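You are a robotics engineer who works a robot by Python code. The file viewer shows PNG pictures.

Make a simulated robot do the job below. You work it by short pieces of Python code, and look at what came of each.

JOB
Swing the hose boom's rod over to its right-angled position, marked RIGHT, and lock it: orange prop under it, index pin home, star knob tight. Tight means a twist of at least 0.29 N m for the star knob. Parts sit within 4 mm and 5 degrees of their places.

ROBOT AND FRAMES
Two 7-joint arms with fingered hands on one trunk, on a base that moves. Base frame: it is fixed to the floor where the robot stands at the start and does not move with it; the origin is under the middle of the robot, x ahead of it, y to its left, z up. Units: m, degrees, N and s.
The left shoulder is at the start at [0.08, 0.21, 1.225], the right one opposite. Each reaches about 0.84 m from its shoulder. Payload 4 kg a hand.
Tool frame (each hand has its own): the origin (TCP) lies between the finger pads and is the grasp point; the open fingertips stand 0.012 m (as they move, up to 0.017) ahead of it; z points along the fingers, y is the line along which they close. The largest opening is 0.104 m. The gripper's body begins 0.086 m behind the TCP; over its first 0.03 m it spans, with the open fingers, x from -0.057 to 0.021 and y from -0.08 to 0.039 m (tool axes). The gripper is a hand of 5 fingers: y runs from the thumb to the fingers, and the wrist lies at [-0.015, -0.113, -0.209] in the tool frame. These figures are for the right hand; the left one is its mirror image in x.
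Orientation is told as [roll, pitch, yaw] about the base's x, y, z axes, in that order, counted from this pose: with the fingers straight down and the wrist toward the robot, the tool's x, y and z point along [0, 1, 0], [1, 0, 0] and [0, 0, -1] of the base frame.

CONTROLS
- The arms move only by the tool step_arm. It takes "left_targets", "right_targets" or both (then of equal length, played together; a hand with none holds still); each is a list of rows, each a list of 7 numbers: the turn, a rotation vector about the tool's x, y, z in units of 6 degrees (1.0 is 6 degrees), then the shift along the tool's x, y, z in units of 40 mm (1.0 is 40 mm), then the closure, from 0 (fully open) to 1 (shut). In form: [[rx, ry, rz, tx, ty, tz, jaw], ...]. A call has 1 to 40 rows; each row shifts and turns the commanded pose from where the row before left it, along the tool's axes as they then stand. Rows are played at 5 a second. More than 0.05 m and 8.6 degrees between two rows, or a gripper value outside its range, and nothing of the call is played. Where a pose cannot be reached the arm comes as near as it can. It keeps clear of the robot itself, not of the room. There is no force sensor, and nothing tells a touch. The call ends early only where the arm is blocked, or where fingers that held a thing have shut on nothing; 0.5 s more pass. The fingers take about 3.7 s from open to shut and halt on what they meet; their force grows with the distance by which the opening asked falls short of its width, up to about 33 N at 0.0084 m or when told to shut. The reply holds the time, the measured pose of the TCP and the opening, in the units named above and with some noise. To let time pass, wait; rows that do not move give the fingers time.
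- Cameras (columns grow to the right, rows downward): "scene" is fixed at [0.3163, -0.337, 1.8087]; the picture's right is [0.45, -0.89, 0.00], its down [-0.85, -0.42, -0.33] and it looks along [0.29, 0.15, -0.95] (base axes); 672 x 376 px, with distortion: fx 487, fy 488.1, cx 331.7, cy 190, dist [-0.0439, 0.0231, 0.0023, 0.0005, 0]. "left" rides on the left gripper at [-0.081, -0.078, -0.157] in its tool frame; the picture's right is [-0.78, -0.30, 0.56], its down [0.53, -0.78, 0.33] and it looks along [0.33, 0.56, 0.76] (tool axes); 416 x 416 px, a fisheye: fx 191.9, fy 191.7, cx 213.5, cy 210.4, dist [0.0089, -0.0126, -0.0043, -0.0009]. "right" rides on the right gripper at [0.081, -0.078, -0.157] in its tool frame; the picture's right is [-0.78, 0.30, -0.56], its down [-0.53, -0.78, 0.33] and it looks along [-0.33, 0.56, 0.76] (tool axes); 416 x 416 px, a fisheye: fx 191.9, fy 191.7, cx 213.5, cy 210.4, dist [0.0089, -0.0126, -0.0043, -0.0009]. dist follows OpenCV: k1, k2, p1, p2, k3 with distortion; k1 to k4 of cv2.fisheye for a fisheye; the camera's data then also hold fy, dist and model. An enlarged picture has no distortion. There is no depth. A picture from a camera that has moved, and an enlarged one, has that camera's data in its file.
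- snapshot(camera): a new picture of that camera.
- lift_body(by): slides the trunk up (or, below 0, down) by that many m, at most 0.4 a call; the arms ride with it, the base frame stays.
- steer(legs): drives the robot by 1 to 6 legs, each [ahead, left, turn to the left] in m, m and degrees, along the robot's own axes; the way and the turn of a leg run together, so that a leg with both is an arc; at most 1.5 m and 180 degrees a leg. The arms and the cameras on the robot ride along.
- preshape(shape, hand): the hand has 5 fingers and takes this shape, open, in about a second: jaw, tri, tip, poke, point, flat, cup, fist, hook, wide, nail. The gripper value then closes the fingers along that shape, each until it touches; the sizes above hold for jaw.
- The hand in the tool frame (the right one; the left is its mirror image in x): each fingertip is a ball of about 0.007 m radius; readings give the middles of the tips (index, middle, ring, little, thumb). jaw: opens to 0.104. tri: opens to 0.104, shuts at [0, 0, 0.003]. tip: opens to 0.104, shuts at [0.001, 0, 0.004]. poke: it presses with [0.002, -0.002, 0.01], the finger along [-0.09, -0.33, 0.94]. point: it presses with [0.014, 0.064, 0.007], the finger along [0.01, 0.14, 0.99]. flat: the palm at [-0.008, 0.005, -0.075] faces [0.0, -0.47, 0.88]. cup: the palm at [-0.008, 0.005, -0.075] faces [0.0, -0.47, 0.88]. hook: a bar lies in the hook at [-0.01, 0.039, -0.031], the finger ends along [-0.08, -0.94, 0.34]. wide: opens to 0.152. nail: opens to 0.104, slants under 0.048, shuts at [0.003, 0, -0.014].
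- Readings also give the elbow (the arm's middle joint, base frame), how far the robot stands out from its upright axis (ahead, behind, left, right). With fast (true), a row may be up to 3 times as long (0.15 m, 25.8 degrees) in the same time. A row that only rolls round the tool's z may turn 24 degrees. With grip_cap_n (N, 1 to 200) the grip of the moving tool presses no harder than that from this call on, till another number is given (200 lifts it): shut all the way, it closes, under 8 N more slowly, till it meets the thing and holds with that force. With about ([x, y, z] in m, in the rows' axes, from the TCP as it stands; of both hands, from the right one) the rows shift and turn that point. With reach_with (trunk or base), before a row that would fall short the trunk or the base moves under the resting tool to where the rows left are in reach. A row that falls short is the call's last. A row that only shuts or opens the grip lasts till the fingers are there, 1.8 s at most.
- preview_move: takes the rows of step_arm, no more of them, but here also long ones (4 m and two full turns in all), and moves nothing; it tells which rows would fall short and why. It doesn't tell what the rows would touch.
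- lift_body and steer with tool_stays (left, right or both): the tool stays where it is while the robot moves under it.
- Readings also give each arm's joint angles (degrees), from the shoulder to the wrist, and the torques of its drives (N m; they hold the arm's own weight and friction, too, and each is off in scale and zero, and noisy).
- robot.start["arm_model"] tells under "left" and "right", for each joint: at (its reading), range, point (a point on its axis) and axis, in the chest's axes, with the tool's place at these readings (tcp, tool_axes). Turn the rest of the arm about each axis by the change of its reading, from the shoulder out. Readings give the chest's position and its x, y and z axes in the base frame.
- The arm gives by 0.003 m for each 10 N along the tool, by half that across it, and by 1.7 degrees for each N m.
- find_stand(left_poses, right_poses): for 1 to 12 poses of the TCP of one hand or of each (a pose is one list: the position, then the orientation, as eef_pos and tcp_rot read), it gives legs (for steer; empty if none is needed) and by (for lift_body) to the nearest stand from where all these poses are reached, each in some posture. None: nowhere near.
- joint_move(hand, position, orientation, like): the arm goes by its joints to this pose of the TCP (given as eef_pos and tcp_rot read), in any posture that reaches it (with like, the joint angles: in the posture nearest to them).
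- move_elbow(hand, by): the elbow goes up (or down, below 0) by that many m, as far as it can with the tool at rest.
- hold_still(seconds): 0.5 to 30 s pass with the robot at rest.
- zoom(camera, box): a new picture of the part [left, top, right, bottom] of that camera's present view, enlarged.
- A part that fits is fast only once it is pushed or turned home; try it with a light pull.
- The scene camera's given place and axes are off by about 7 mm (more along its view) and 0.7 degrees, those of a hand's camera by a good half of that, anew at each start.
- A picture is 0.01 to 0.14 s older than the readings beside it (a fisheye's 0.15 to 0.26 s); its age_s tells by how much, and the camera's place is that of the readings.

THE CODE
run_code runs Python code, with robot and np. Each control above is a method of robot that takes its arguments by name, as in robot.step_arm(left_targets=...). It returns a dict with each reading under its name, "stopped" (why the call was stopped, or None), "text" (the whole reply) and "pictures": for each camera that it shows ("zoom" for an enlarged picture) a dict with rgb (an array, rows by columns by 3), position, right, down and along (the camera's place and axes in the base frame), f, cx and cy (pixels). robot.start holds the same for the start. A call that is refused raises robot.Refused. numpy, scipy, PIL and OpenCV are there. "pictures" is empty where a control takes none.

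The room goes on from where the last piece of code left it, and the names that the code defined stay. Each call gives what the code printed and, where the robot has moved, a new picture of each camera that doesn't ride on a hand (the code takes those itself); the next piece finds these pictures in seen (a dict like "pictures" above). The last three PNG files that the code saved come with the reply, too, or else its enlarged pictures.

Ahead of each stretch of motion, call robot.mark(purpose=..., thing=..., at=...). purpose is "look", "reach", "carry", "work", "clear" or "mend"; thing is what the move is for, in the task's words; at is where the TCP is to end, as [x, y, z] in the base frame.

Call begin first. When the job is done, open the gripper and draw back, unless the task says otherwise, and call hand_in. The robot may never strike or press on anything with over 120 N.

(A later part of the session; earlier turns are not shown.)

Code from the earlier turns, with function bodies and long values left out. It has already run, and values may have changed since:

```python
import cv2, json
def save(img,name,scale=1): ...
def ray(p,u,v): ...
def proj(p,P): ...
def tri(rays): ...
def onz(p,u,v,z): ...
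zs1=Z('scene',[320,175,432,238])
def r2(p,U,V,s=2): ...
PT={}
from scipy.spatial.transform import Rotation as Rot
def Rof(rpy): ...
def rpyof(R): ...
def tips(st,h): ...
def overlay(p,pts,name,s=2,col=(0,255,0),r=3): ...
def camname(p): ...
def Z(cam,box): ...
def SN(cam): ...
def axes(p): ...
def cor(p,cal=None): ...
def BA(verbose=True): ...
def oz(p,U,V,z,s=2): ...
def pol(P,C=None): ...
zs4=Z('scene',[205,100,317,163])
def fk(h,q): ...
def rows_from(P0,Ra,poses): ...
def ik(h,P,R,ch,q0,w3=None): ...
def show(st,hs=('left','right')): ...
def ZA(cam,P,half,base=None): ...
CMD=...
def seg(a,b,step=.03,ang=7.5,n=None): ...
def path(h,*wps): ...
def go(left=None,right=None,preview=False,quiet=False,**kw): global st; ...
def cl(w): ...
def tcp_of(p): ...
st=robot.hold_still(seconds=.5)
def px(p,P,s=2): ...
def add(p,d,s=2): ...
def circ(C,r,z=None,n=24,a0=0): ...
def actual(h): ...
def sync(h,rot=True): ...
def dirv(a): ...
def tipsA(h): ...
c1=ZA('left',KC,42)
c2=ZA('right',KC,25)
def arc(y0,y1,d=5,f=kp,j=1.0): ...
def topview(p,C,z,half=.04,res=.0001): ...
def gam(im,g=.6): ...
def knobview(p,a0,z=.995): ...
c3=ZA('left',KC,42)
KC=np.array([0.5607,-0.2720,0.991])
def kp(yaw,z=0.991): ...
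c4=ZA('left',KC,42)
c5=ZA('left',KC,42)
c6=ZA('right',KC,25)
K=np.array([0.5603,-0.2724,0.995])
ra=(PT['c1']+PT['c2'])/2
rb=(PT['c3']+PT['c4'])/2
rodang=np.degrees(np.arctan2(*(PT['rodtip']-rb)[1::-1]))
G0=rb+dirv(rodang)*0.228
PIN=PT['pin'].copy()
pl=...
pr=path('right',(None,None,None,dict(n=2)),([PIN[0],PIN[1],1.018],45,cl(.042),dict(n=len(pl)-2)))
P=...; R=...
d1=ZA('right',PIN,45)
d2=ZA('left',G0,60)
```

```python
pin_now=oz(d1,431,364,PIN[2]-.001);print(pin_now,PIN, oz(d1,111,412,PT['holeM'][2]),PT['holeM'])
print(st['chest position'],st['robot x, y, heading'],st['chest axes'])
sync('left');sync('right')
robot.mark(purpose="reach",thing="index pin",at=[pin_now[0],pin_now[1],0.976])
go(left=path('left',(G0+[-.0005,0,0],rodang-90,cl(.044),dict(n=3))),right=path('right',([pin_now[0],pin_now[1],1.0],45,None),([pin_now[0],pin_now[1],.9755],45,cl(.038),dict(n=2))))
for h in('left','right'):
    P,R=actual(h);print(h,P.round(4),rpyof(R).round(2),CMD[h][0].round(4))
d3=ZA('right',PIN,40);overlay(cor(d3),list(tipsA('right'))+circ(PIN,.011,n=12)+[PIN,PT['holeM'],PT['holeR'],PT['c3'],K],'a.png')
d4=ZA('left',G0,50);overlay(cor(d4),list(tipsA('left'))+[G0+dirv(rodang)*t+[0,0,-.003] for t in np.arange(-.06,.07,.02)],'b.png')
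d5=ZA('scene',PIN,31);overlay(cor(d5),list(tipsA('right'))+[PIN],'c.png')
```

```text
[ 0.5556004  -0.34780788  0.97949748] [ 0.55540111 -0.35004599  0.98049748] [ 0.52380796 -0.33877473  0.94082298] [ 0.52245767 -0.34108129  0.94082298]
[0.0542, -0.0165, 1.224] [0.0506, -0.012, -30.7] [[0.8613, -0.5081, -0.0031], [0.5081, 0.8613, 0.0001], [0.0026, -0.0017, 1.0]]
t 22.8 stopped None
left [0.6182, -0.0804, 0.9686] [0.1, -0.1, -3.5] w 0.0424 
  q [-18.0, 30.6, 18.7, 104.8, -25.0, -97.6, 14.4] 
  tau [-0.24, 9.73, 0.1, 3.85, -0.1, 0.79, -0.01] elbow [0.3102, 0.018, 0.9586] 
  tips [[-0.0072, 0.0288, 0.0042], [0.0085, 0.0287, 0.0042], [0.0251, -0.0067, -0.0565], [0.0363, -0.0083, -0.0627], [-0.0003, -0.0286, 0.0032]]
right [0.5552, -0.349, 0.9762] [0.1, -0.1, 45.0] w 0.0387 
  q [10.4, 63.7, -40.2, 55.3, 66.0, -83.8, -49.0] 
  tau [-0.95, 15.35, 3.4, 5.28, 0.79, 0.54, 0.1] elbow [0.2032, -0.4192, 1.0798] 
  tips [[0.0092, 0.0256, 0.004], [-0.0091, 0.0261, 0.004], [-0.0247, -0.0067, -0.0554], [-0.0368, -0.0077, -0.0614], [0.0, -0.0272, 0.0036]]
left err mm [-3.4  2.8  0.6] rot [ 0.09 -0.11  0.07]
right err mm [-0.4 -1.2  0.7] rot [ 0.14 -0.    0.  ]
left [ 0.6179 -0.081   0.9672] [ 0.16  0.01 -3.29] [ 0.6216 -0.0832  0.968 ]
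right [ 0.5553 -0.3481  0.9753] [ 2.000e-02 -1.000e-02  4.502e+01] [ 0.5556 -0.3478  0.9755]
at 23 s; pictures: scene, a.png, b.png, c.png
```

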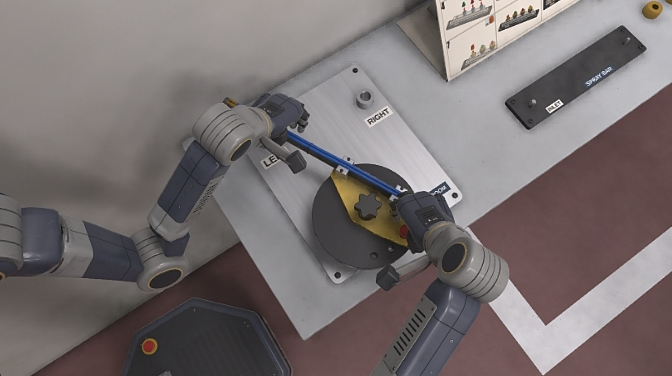

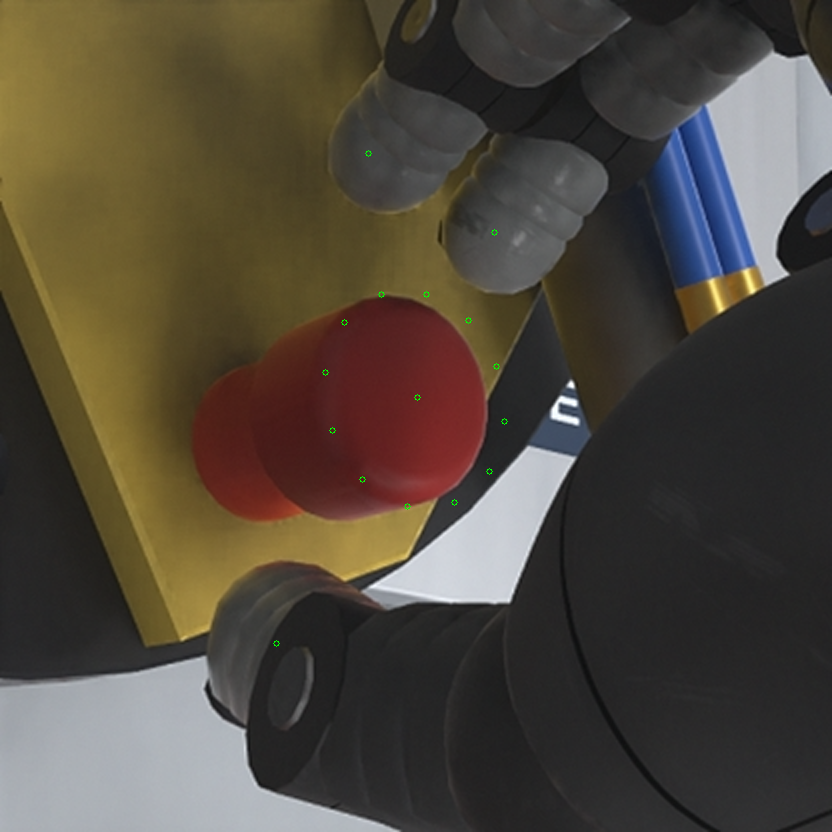

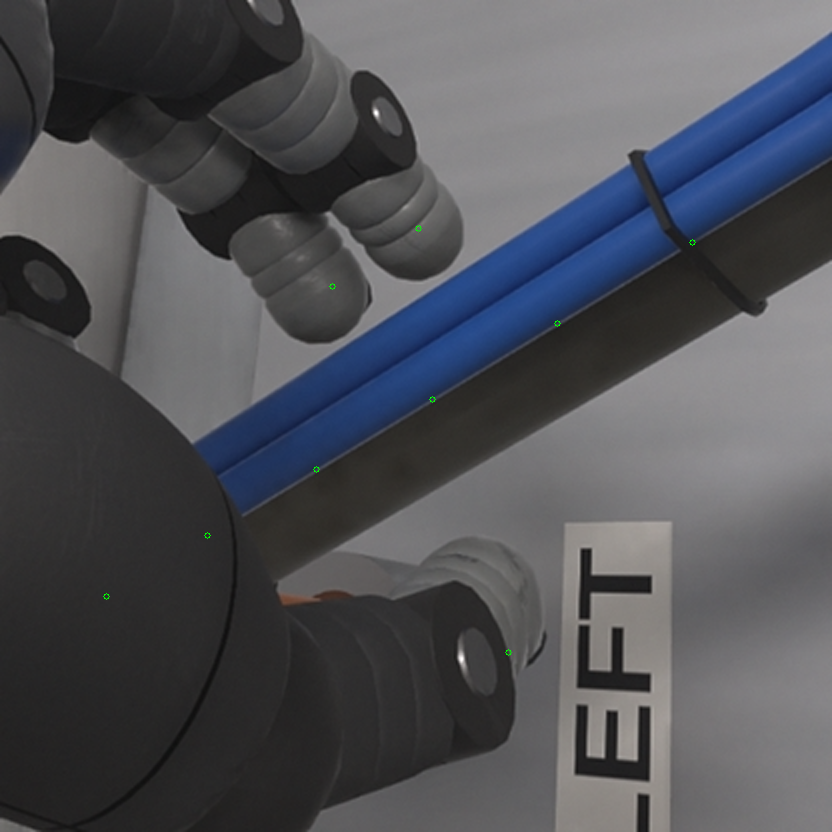

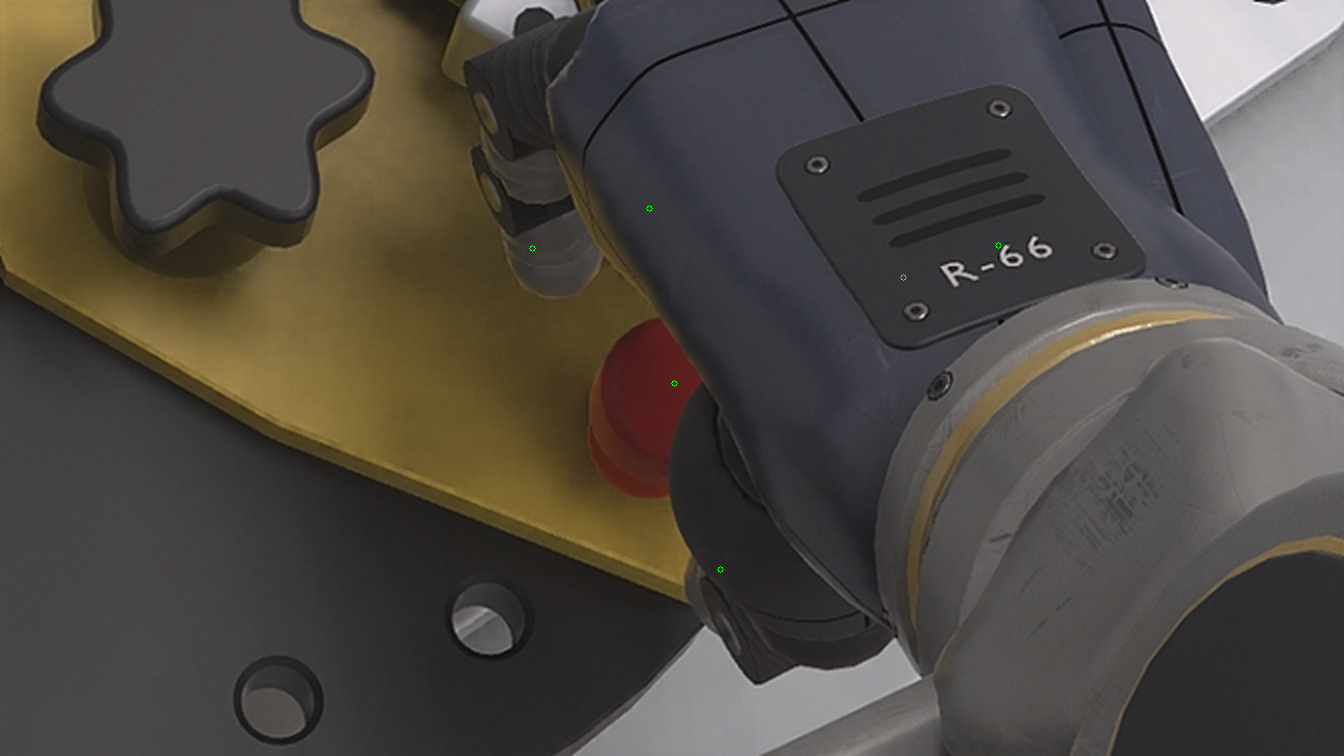

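```python
def totool(p,P):
    T,R=tcp_of(p);return R.T@(np.array(P)-T)
pn=oz(d3,401,398,PIN[2]-.001);print(pn,totool(d3,pn))
sync('left',False);sync('right',False)
go(left=path('left',(CMD['left'][0]+[.003,0,0],None,cl(.034)),(None,None,1.0)),right=path('right',([pn[0],pn[1],.9753],None,cl(.032)),(None,None,1.0)),grip_cap_n=16)
for h in('left','right'):
    P,R=actual(h);print(h,P.round(4),rpyof(R).round(2),CMD[h][0].round(4))
d6=ZA('right',PIN,40);overlay(cor(d6),list(tipsA('right'))+circ(PIN,.011,n=12)+[PIN],'a.png')
d7=ZA('left',G0,50);overlay(cor(d7),list(tipsA('left')),'b.png')
```

```text
[ 0.55420351 -0.34959879  0.97949748] [-0.00026731 -0.00182472 -0.00421822]
t 25.0 stopped None
left [0.6225, -0.0808, 0.9681] [0.1, -0.1, -3.3] w 0.0134 
  q [-17.7, 31.1, 18.8, 104.1, -25.0, -97.2, 14.3] 
  tau [-0.68, 9.64, -0.31, 3.73, 0.06, 0.31, -0.09] elbow [0.3165, 0.0184, 0.9577] 
  tips [[-0.0094, 0.0133, 0.0049], [0.0093, 0.0147, 0.0042], [0.0253, -0.0067, -0.0623], [0.0348, -0.0073, -0.0676], [-0.0001, -0.0144, 0.003]]
right [0.5543, -0.3517, 0.9762] [0.1, -0.1, 45.0] w 0.0132 
  q [10.6, 63.6, -40.1, 55.4, 66.0, -83.9, -49.2] 
  tau [-0.34, 14.96, 3.13, 5.21, 0.86, 0.12, 0.07] elbow [0.2013, -0.4141, 1.0794] 
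  tips [[0.009, 0.0147, 0.0045], [-0.0089, 0.012, 0.004], [-0.0238, -0.0069, -0.0633], [-0.0357, -0.007, -0.069], [-0.0003, -0.0142, 0.0032]]
left err mm [1.6 0.2 0.9] rot [ 0.09 -0.11  0.27]
right err mm [ 0.1 -2.1  0.9] rot [ 0.14 -0.    0.  ]
left [ 0.6219 -0.0816  0.9681] [ 0.12 -0.09 -3.25] [ 0.6209 -0.081   0.9672]
right [ 0.5557 -0.3507  0.9766] [-2.000e-02 -1.200e-01  4.495e+01] [ 0.5542 -0.3496  0.9753]
at 25 s; pictures: scene, a.png, b.png
```

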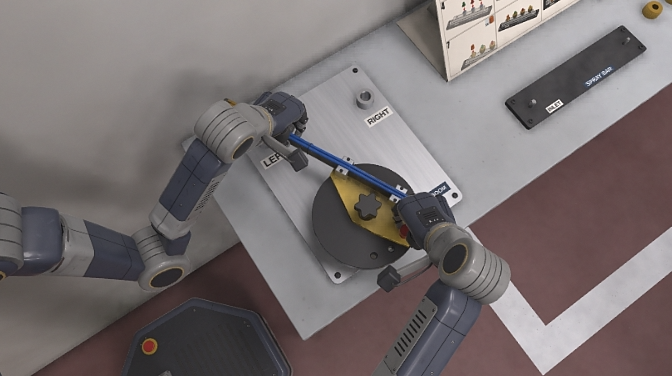

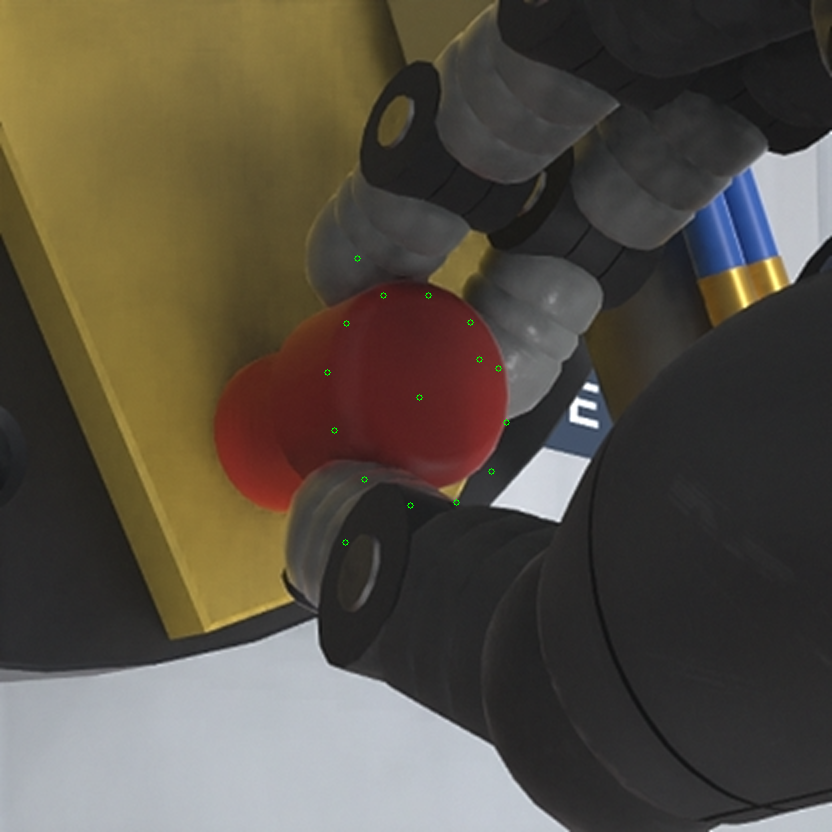

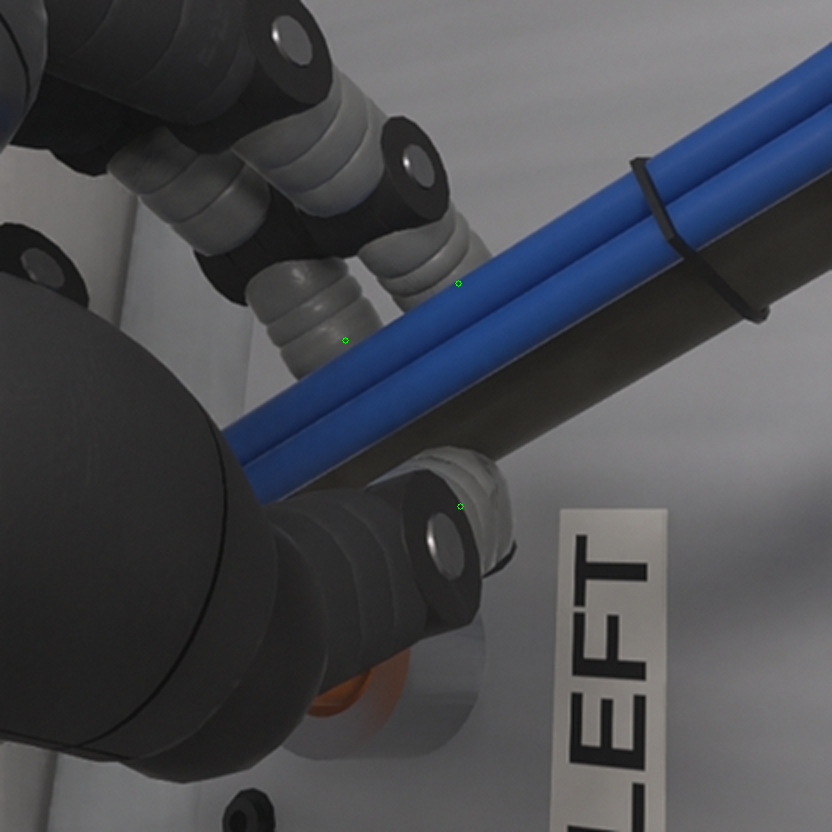

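```python
PINGRIP=CMD['right'][0].copy()
robot.mark(purpose="work",thing="index pin",at=list(PINGRIP+[0,0,.04]))
go(right=path('right',(PINGRIP+[0,0,.014],None,None,dict(n=4))))
P,R=actual('right');print(P.round(4),rpyof(R).round(2))
e1=ZA('right',PIN,42);overlay(cor(e1),list(tipsA('right')),'a.png')
e2=ZA('left',PIN,20);save(e2['rgb'],'b.png',2)
```

```text
t 26.2 stopped None
right [0.5532, -0.3513, 0.9902] [0.1, -0.1, 45.0] w 0.0133 
  q [10.6, 64.8, -39.6, 56.1, 66.3, -85.3, -48.1] 
  tau [-0.45, 15.81, 3.22, 5.06, 0.86, 0.26, 0.09] elbow [0.204, -0.4212, 1.083] 
  tips [[0.009, 0.0147, 0.0045], [-0.0089, 0.012, 0.004], [-0.0254, -0.0051, -0.0647], [-0.0374, -0.0049, -0.0706], [-0.0003, -0.0142, 0.0032]]
right err mm [-1.  -1.7  0.9] rot [ 0.14 -0.    0.  ]
[ 0.5543 -0.3494  0.9901] [-0.08 -0.07 44.93]
Traceback (most recent call last):
  File "code23", line 7, in <module>
    e2=ZA('left',PIN,20);save(e2['rgb'],'b.png',2)
  File "code12", line 10, in ZA
    return Z(cam,[max(0,u-hx),max(0,v-half),min(W,u+hx),min(H,v+half)])
  File "code7", line 10, in Z
    p=robot.zoom(camera=cam,box=[int(round(b)) for b in box])['pictures']['zoom'];p['cam']=cam;return p
      ~~~~~~~~~~^^^^^^^^^^^^^^^^^^^^^^^^^^^^^^^^^^^^^^^^^^^^^
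Refused: 422 is not a number from 0 to 416
at 26 s; pictures: scene, a.png
```

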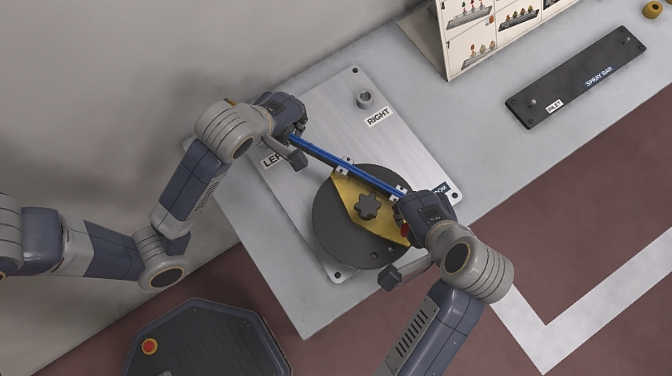

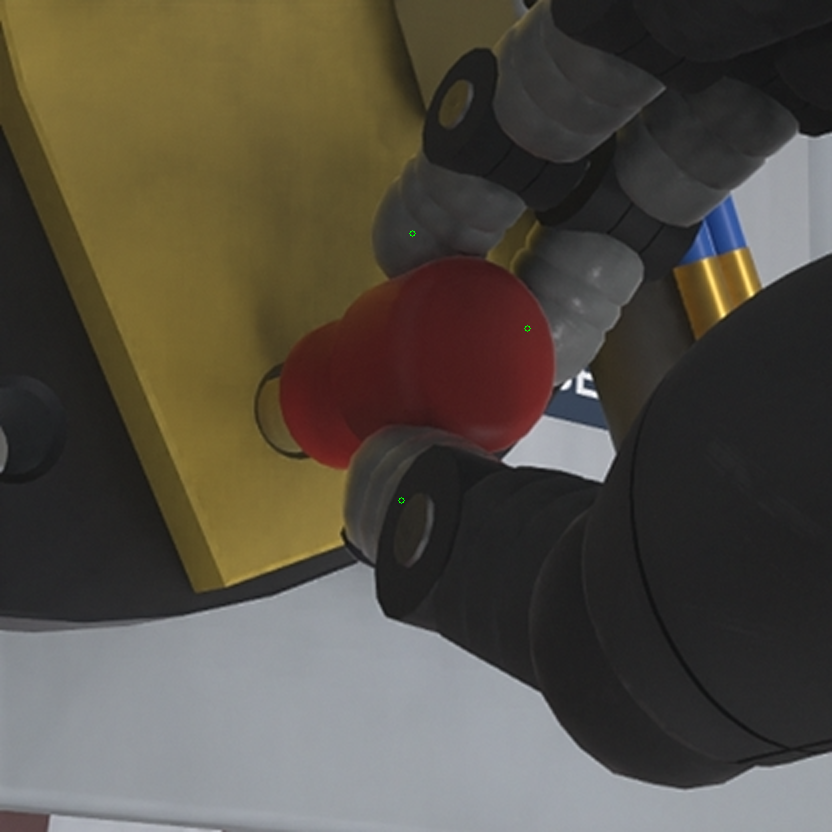

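```python
go(right=path('right',(PINGRIP+[0,0,.040],None,None,dict(n=5))))
P,R=actual('right');print(P.round(4),rpyof(R).round(2))
e3=ZA('right',PIN+[0,0,.005],42);overlay(cor(e3),list(tipsA('right')),'a.png')
e4=ZA('scene',PIN,31);save(e4['rgb'],'b.png',2)
```

```text
t 27.6 stopped None
right [0.5526, -0.3525, 1.0155] [0.1, -0.1, 45.0] w 0.0138 
  q [10.4, 67.6, -38.5, 56.1, 67.0, -87.9, -46.6] 
  tau [-0.86, 16.27, 3.44, 4.55, 0.9, 0.46, 0.0] elbow [0.2097, -0.4224, 1.0981] 
  tips [[0.009, 0.0147, 0.0045], [-0.0092, 0.0119, 0.0042], [-0.0254, -0.0051, -0.0647], [-0.0374, -0.0049, -0.0706], [-0.0003, -0.0142, 0.0032]]
right err mm [-1.6 -2.9  0.2] rot [ 0.14 -0.    0.  ]
[ 0.5539 -0.3527  1.0159] [ 0.07 -0.05 45.02]
at 28 s; pictures: scene, a.png, b.png
```

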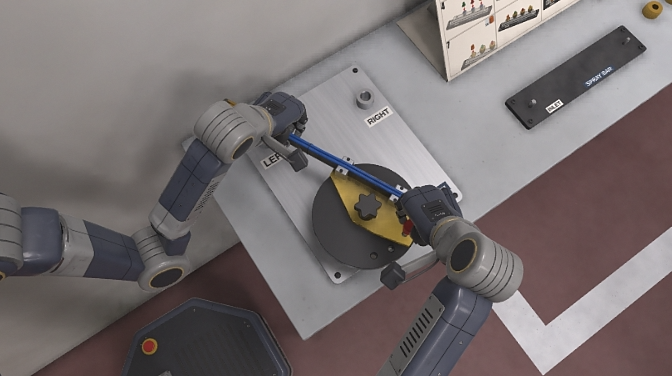

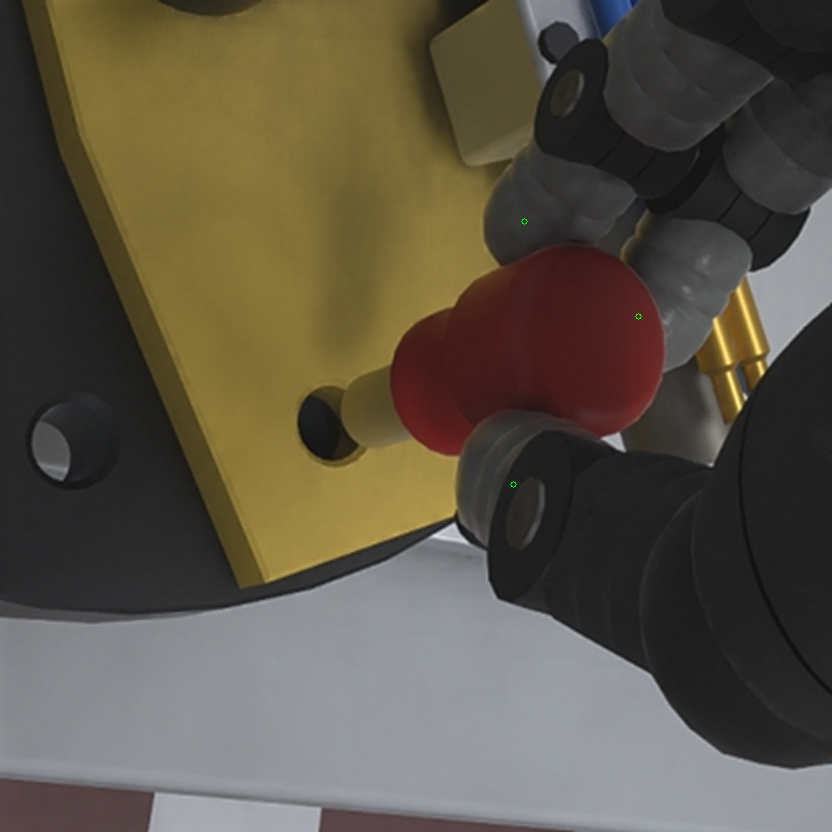

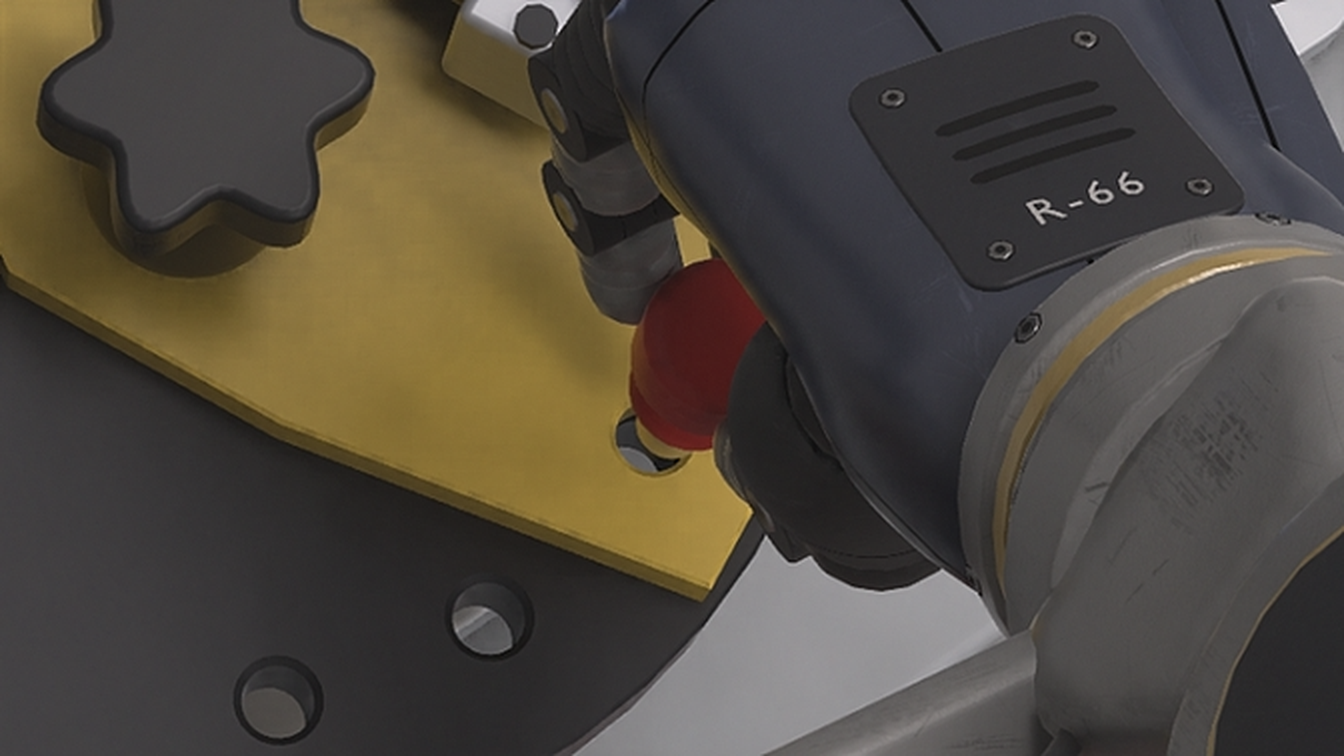

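```python
def rotz(a): return Rot.from_euler('z',a,degrees=True).as_matrix()
def swing(h,da,d=4,j=1.0):
    P,R,_=CMD[h];n=max(1,int(np.ceil(abs(da)/d-1e-6)))
    return [(K+rotz(a)@(P-K),rotz(a)@R,j) for a in np.linspace(0,da,n+1)[1:]]
robot.mark(purpose="work",thing="hose boom's rod",at=list(swing('left',-25)[-1][0]))
go(left=swing('left',-1.6,.8))
e5=ZA('right',PIN+[0,0,.005],42)
save(np.hstack([e3['rgb'],e5['rgb']]),'a.png',1.6)
```

```text
t 28.5 stopped None
left [0.6267, -0.0809, 0.9681] [0.1, 0.0, -5.1] w 0.0122 
  q [-16.8, 31.7, 18.9, 103.3, -23.6, -96.7, 12.3] 
  tau [-0.34, 9.96, -0.17, 4.3, -0.01, 1.12, 0.02] elbow [0.3166, 0.0183, 0.9619] 
  tips [[-0.0094, 0.0133, 0.0049], [0.0079, 0.0126, 0.0041], [0.0249, -0.0051, -0.066], [0.0367, -0.0052, -0.0706], [-0.0005, -0.0158, 0.0034]]
left err mm [0.5 1.9 0.9] rot [ 0.1  -0.01  0.07]
at 28 s; pictures: scene, a.png
```

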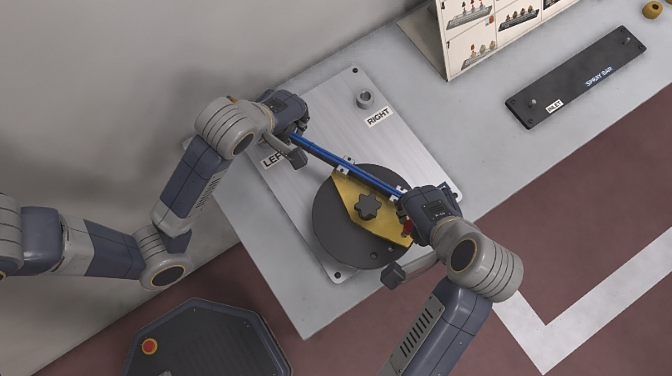

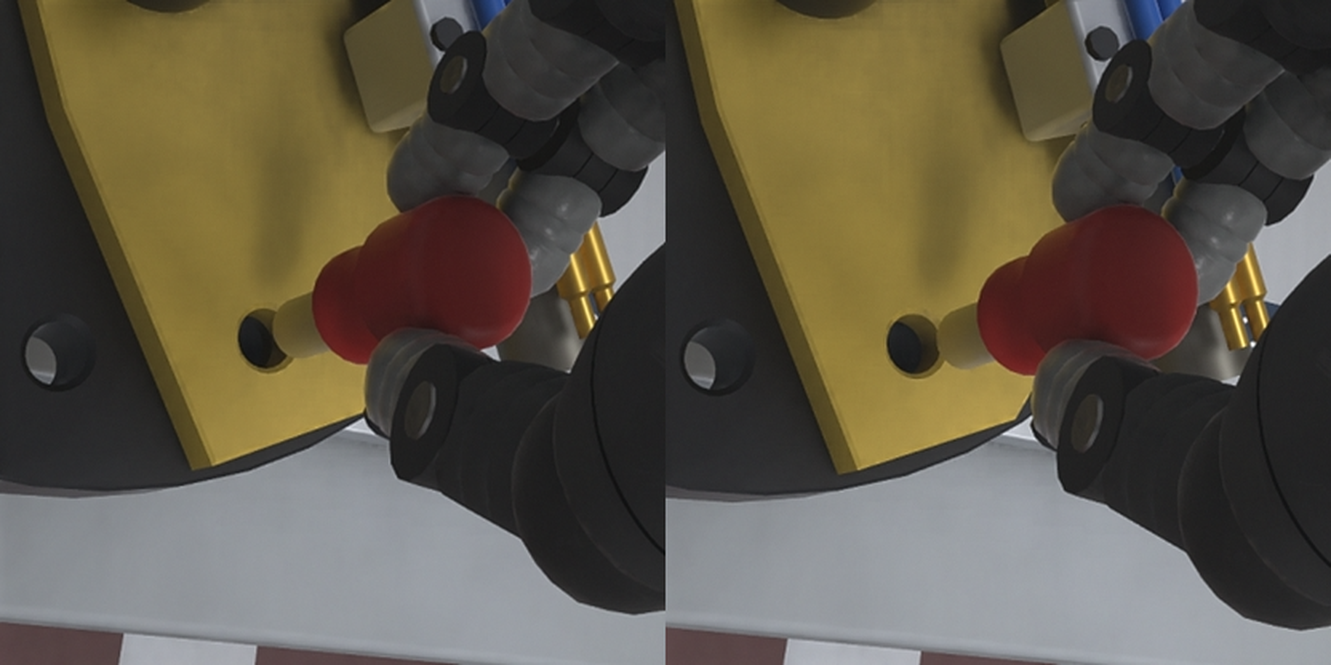

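```python
HR=PT['holeR'].copy()
pl=swing('left',-23.4,3)
hov=HR+[0.002,-0.010,0];hov[2]=1.022
go(left=pl,right=path('right',(hov,-5,None,dict(n=len(pl)))))
f1=ZA('scene',K+[-.01,-.03,-.03],45);save(f1['rgb'],'a.png',2)
f2=ZA('right',HR+[0,0,.04],48);save(f2['rgb'],'b.png',2)
f3=SN('left');save(f3['rgb'],'c.png',2)
```

```text
t 30.5 stopped None
left [0.697, -0.1227, 0.9679] [-0.1, -0.2, -28.5] w 0.0128 
  q [-7.8, 42.9, 19.0, 84.4, -7.4, -88.2, -10.9] 
  tau [-0.24, 13.74, 0.02, 5.74, 0.33, 1.32, 0.04] elbow [0.3718, 0.0031, 0.9927] 
  tips [[-0.0089, 0.0136, 0.0037], [0.0079, 0.0126, 0.0041], [0.0254, -0.0036, -0.0644], [0.0367, -0.0052, -0.0706], [-0.0014, -0.0161, 0.0031]]
right [0.5, -0.3327, 1.0227] [-0.1, 0.4, -4.8] w 0.0143 
  q [15.5, 54.6, -44.7, 93.3, 33.8, -92.7, 16.9] 
  tau [-0.88, 13.33, 3.28, 3.92, 0.07, 0.63, 0.0] elbow [0.1673, -0.4154, 1.0384] 
  tips [[0.009, 0.0147, 0.0045], [-0.0092, 0.0119, 0.0042], [-0.0255, -0.0038, -0.0648], [-0.0374, -0.0049, -0.0706], [-0.0005, -0.014, 0.0022]]
left err mm [0.9 1.8 0.7] rot [-0.18 -0.13  0.07]
right err mm [ 0.9 -3.8  0.7] rot [-0.07  0.41  0.2 ]
at 30 s; pictures: scene, a.png, b.png, c.png
```

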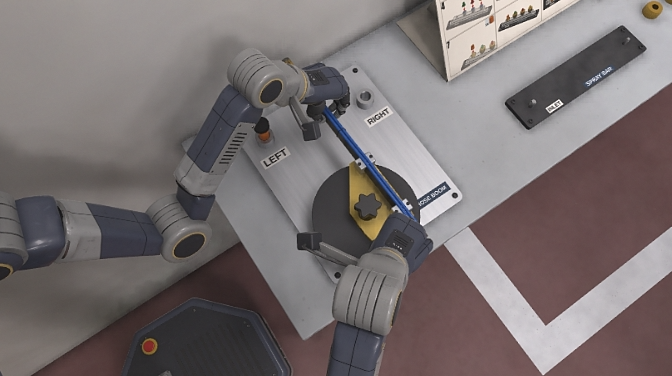

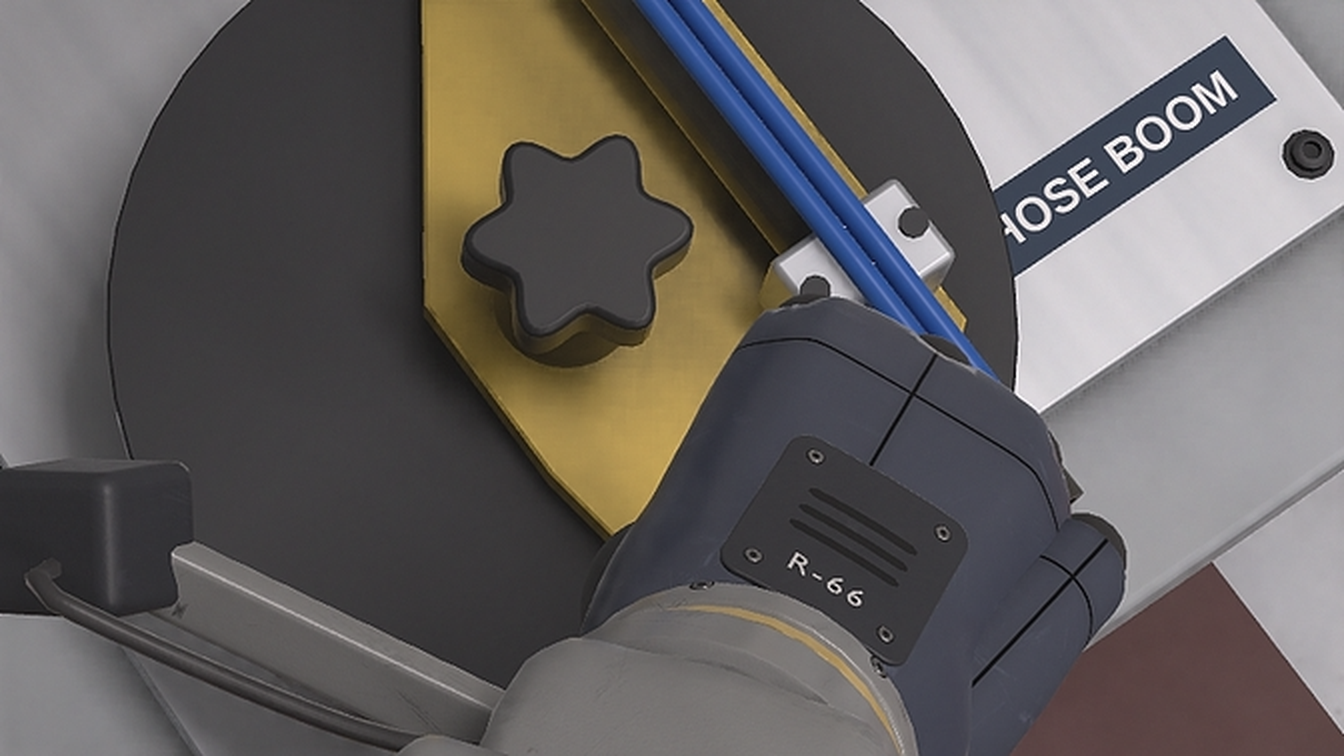

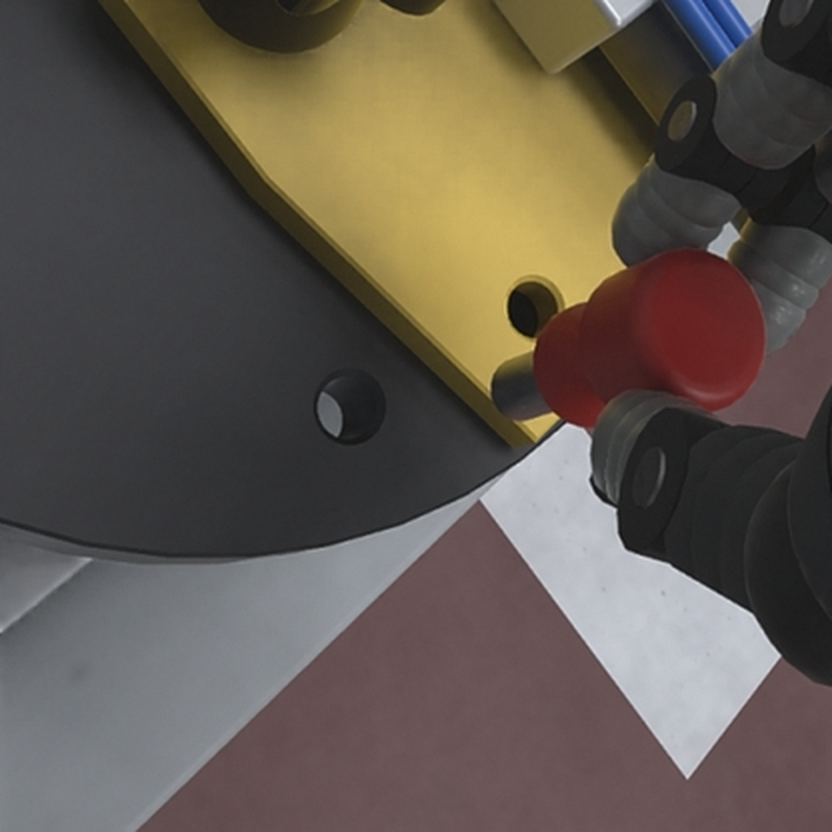

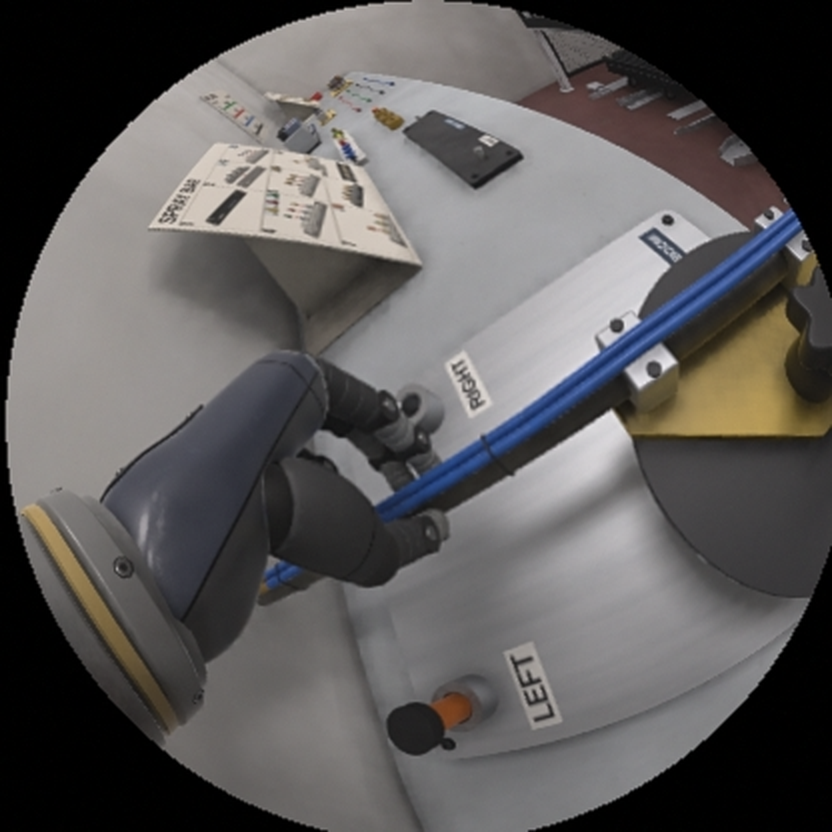

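```python
SL=oz(zs4,711,428,PT['sockR'][2]);SR=PT['sockR'].copy();print(SL,SR)
g1=ZA('scene',SL+[0,0,.03],31);g2=ZA('left',SL+[0,0,.03],36)
pts=circ(SL,.018,.953)+circ(SL,.019)+circ(SL,.018,.943,n=12)
overlay(cor(g1),pts,'a.png',r=2);g2b=dict(g2);g2b['rgb']=gam(g2['rgb']);overlay(cor(g2b),pts,'b.png',r=2)
```

```text
[ 0.62614296 -0.01114818  0.89695343] [ 0.80318083 -0.15561239  0.89695343]
at 30 s; pictures: a.png, b.png
```

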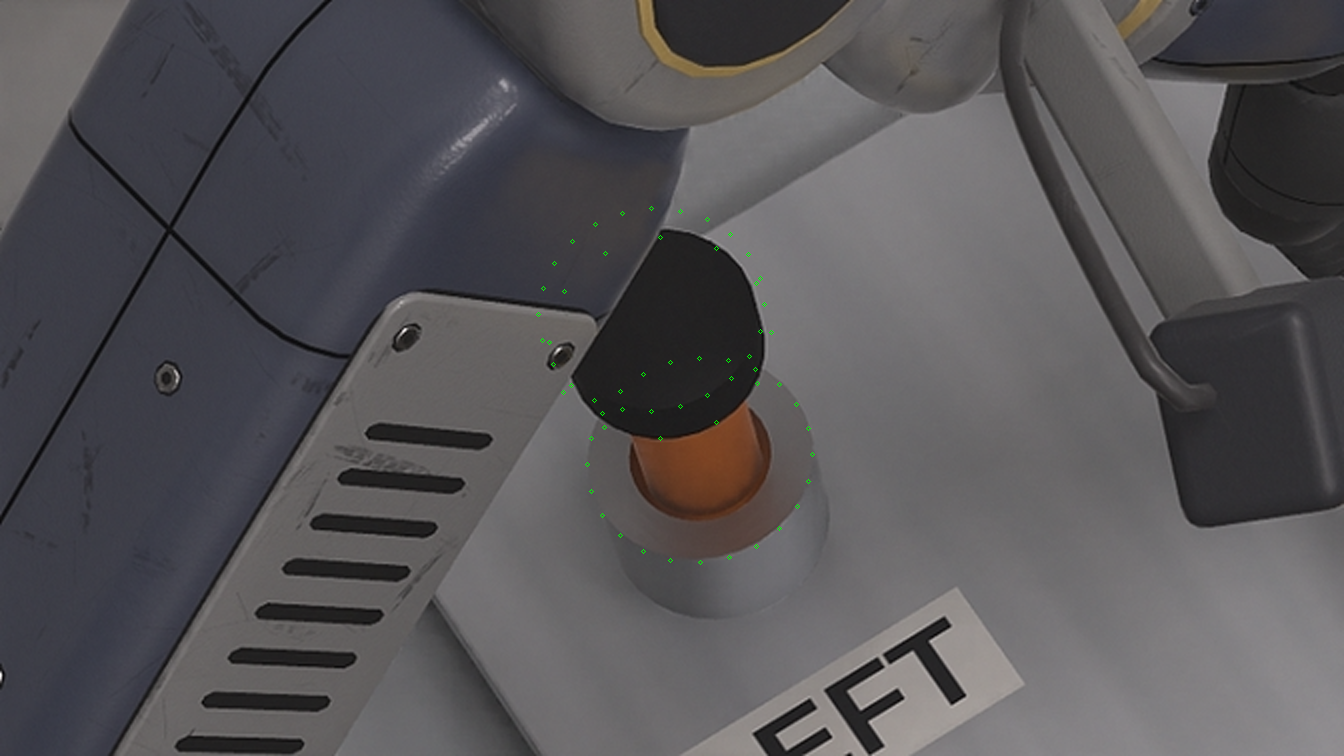

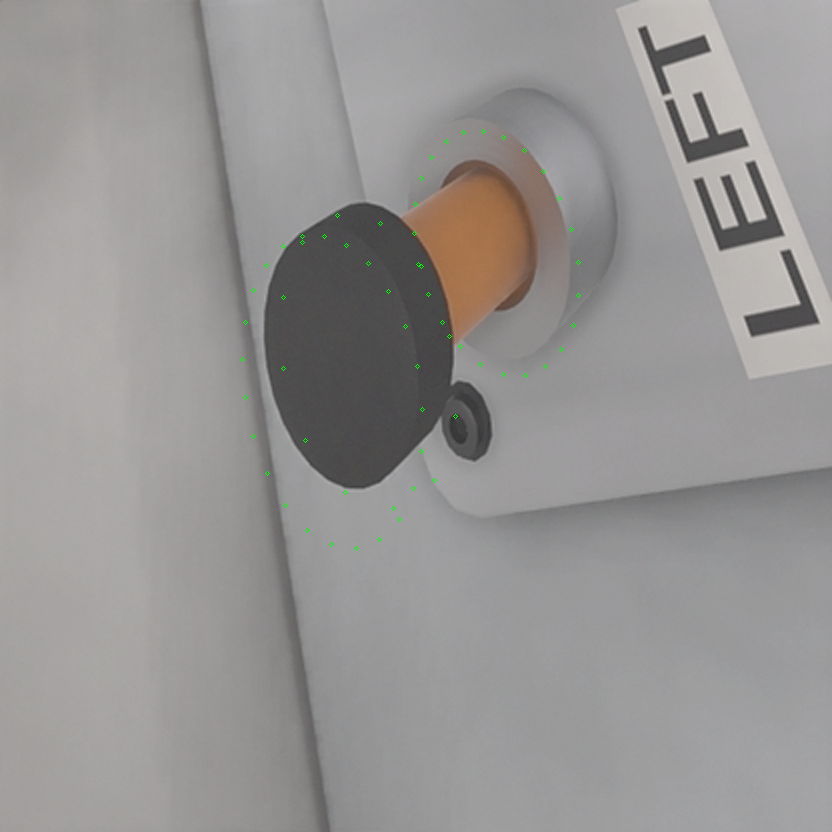

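```python
RODGRIP=[CMD['left'][0].copy(),CMD['left'][1].copy()]
robot.mark(purpose="reach",thing="orange prop",at=[SL[0],SL[1],0.9495])
P=CMD['left'][0]
go(left=path('left',(None,None,cl(.044)),(P+[0,0,.038],None,cl(.05),dict(n=2)),([SL[0]+.015,SL[1]-.022,1.005],-21,cl(.054),dict(step=.04)),([SL[0],SL[1],.982],-20,None,dict(n=2))))
P,R=actual('left');print(P.round(4),rpyof(R).round(2))
def ov(p,pts,name,g=.6,r=2):
    q=cor(p);q['rgb']=gam(p['rgb'],g);overlay(q,pts,name,r=r)
h1=ZA('left',SL+[0,0,.055],48)
pts=circ(SL,.0165,.951)+circ(SL,.019)+circ(SL,.0165,.941,n=12)
ov(h1,pts+list(tipsA('left')),'a.png')
```

```text
t 33.5 stopped None
left [0.6274, -0.0104, 0.9838] [-0.1, -0.3, -19.8] w 0.0529 
  q [-5.2, 30.8, 24.5, 110.7, -6.5, -101.6, -13.0] 
  tau [-0.38, 10.28, -0.21, 3.35, 0.18, 0.8, 0.03] elbow [0.3309, 0.0402, 0.9564] 
  tips [[-0.0095, 0.0336, 0.0041], [0.0079, 0.0339, 0.0041], [0.0242, -0.007, -0.0551], [0.0361, -0.0088, -0.0617], [-0.0002, -0.0344, 0.0025]]
left err mm [1.3 0.7 1.8] rot [-0.2  -0.25  0.2 ]
[ 0.627  -0.012   0.9822] [ -0.04  -0.27 -19.77]
at 34 s; pictures: scene, a.png
```

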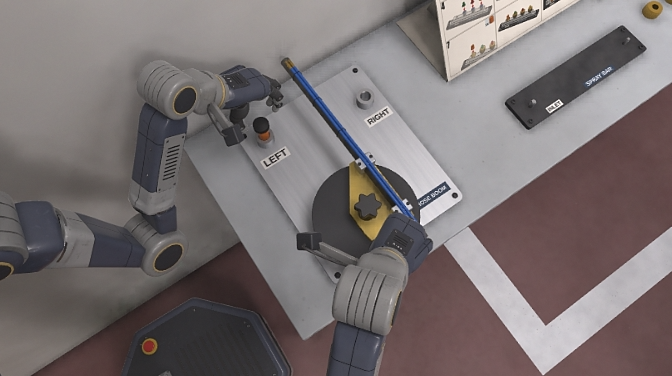

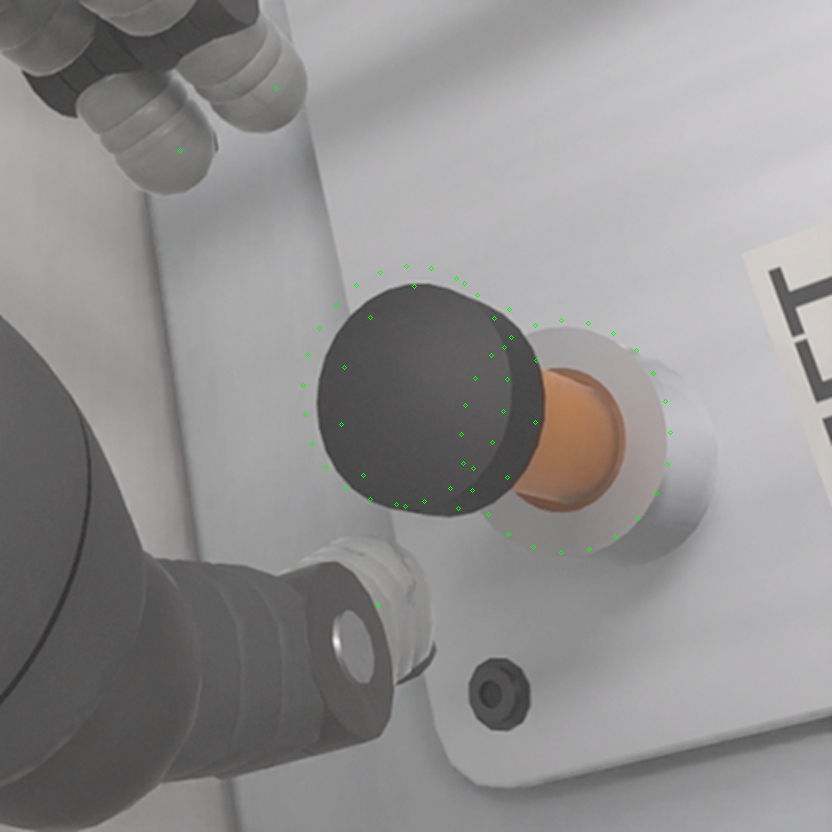

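```python
h2=ZA('scene',SL+[0,0,.03],31)
Hc=oz(h1,415,397,.951);print(Hc,oz(h1,415,397,.950),oz(h1,562,440,SL[2]),oz(h1,499,693,PT['scrFL'][2]),PT['scrFL'])
ov(h2,circ(Hc,.016)+[Hc],'a.png',g=.5)
ov(h1,circ(Hc,.016)+circ(Hc,.016,.941,n=12)+[Hc],'b.png')
```

```text
[ 0.62297977 -0.01129481  0.951     ] [ 0.6234947  -0.01100508  0.95      ] [ 0.6251767  -0.01045692  0.89695343] [0.61235837 0.03450668 0.87323722] [0.61398453 0.03475606 0.87323722]
at 34 s; pictures: a.png, b.png
```

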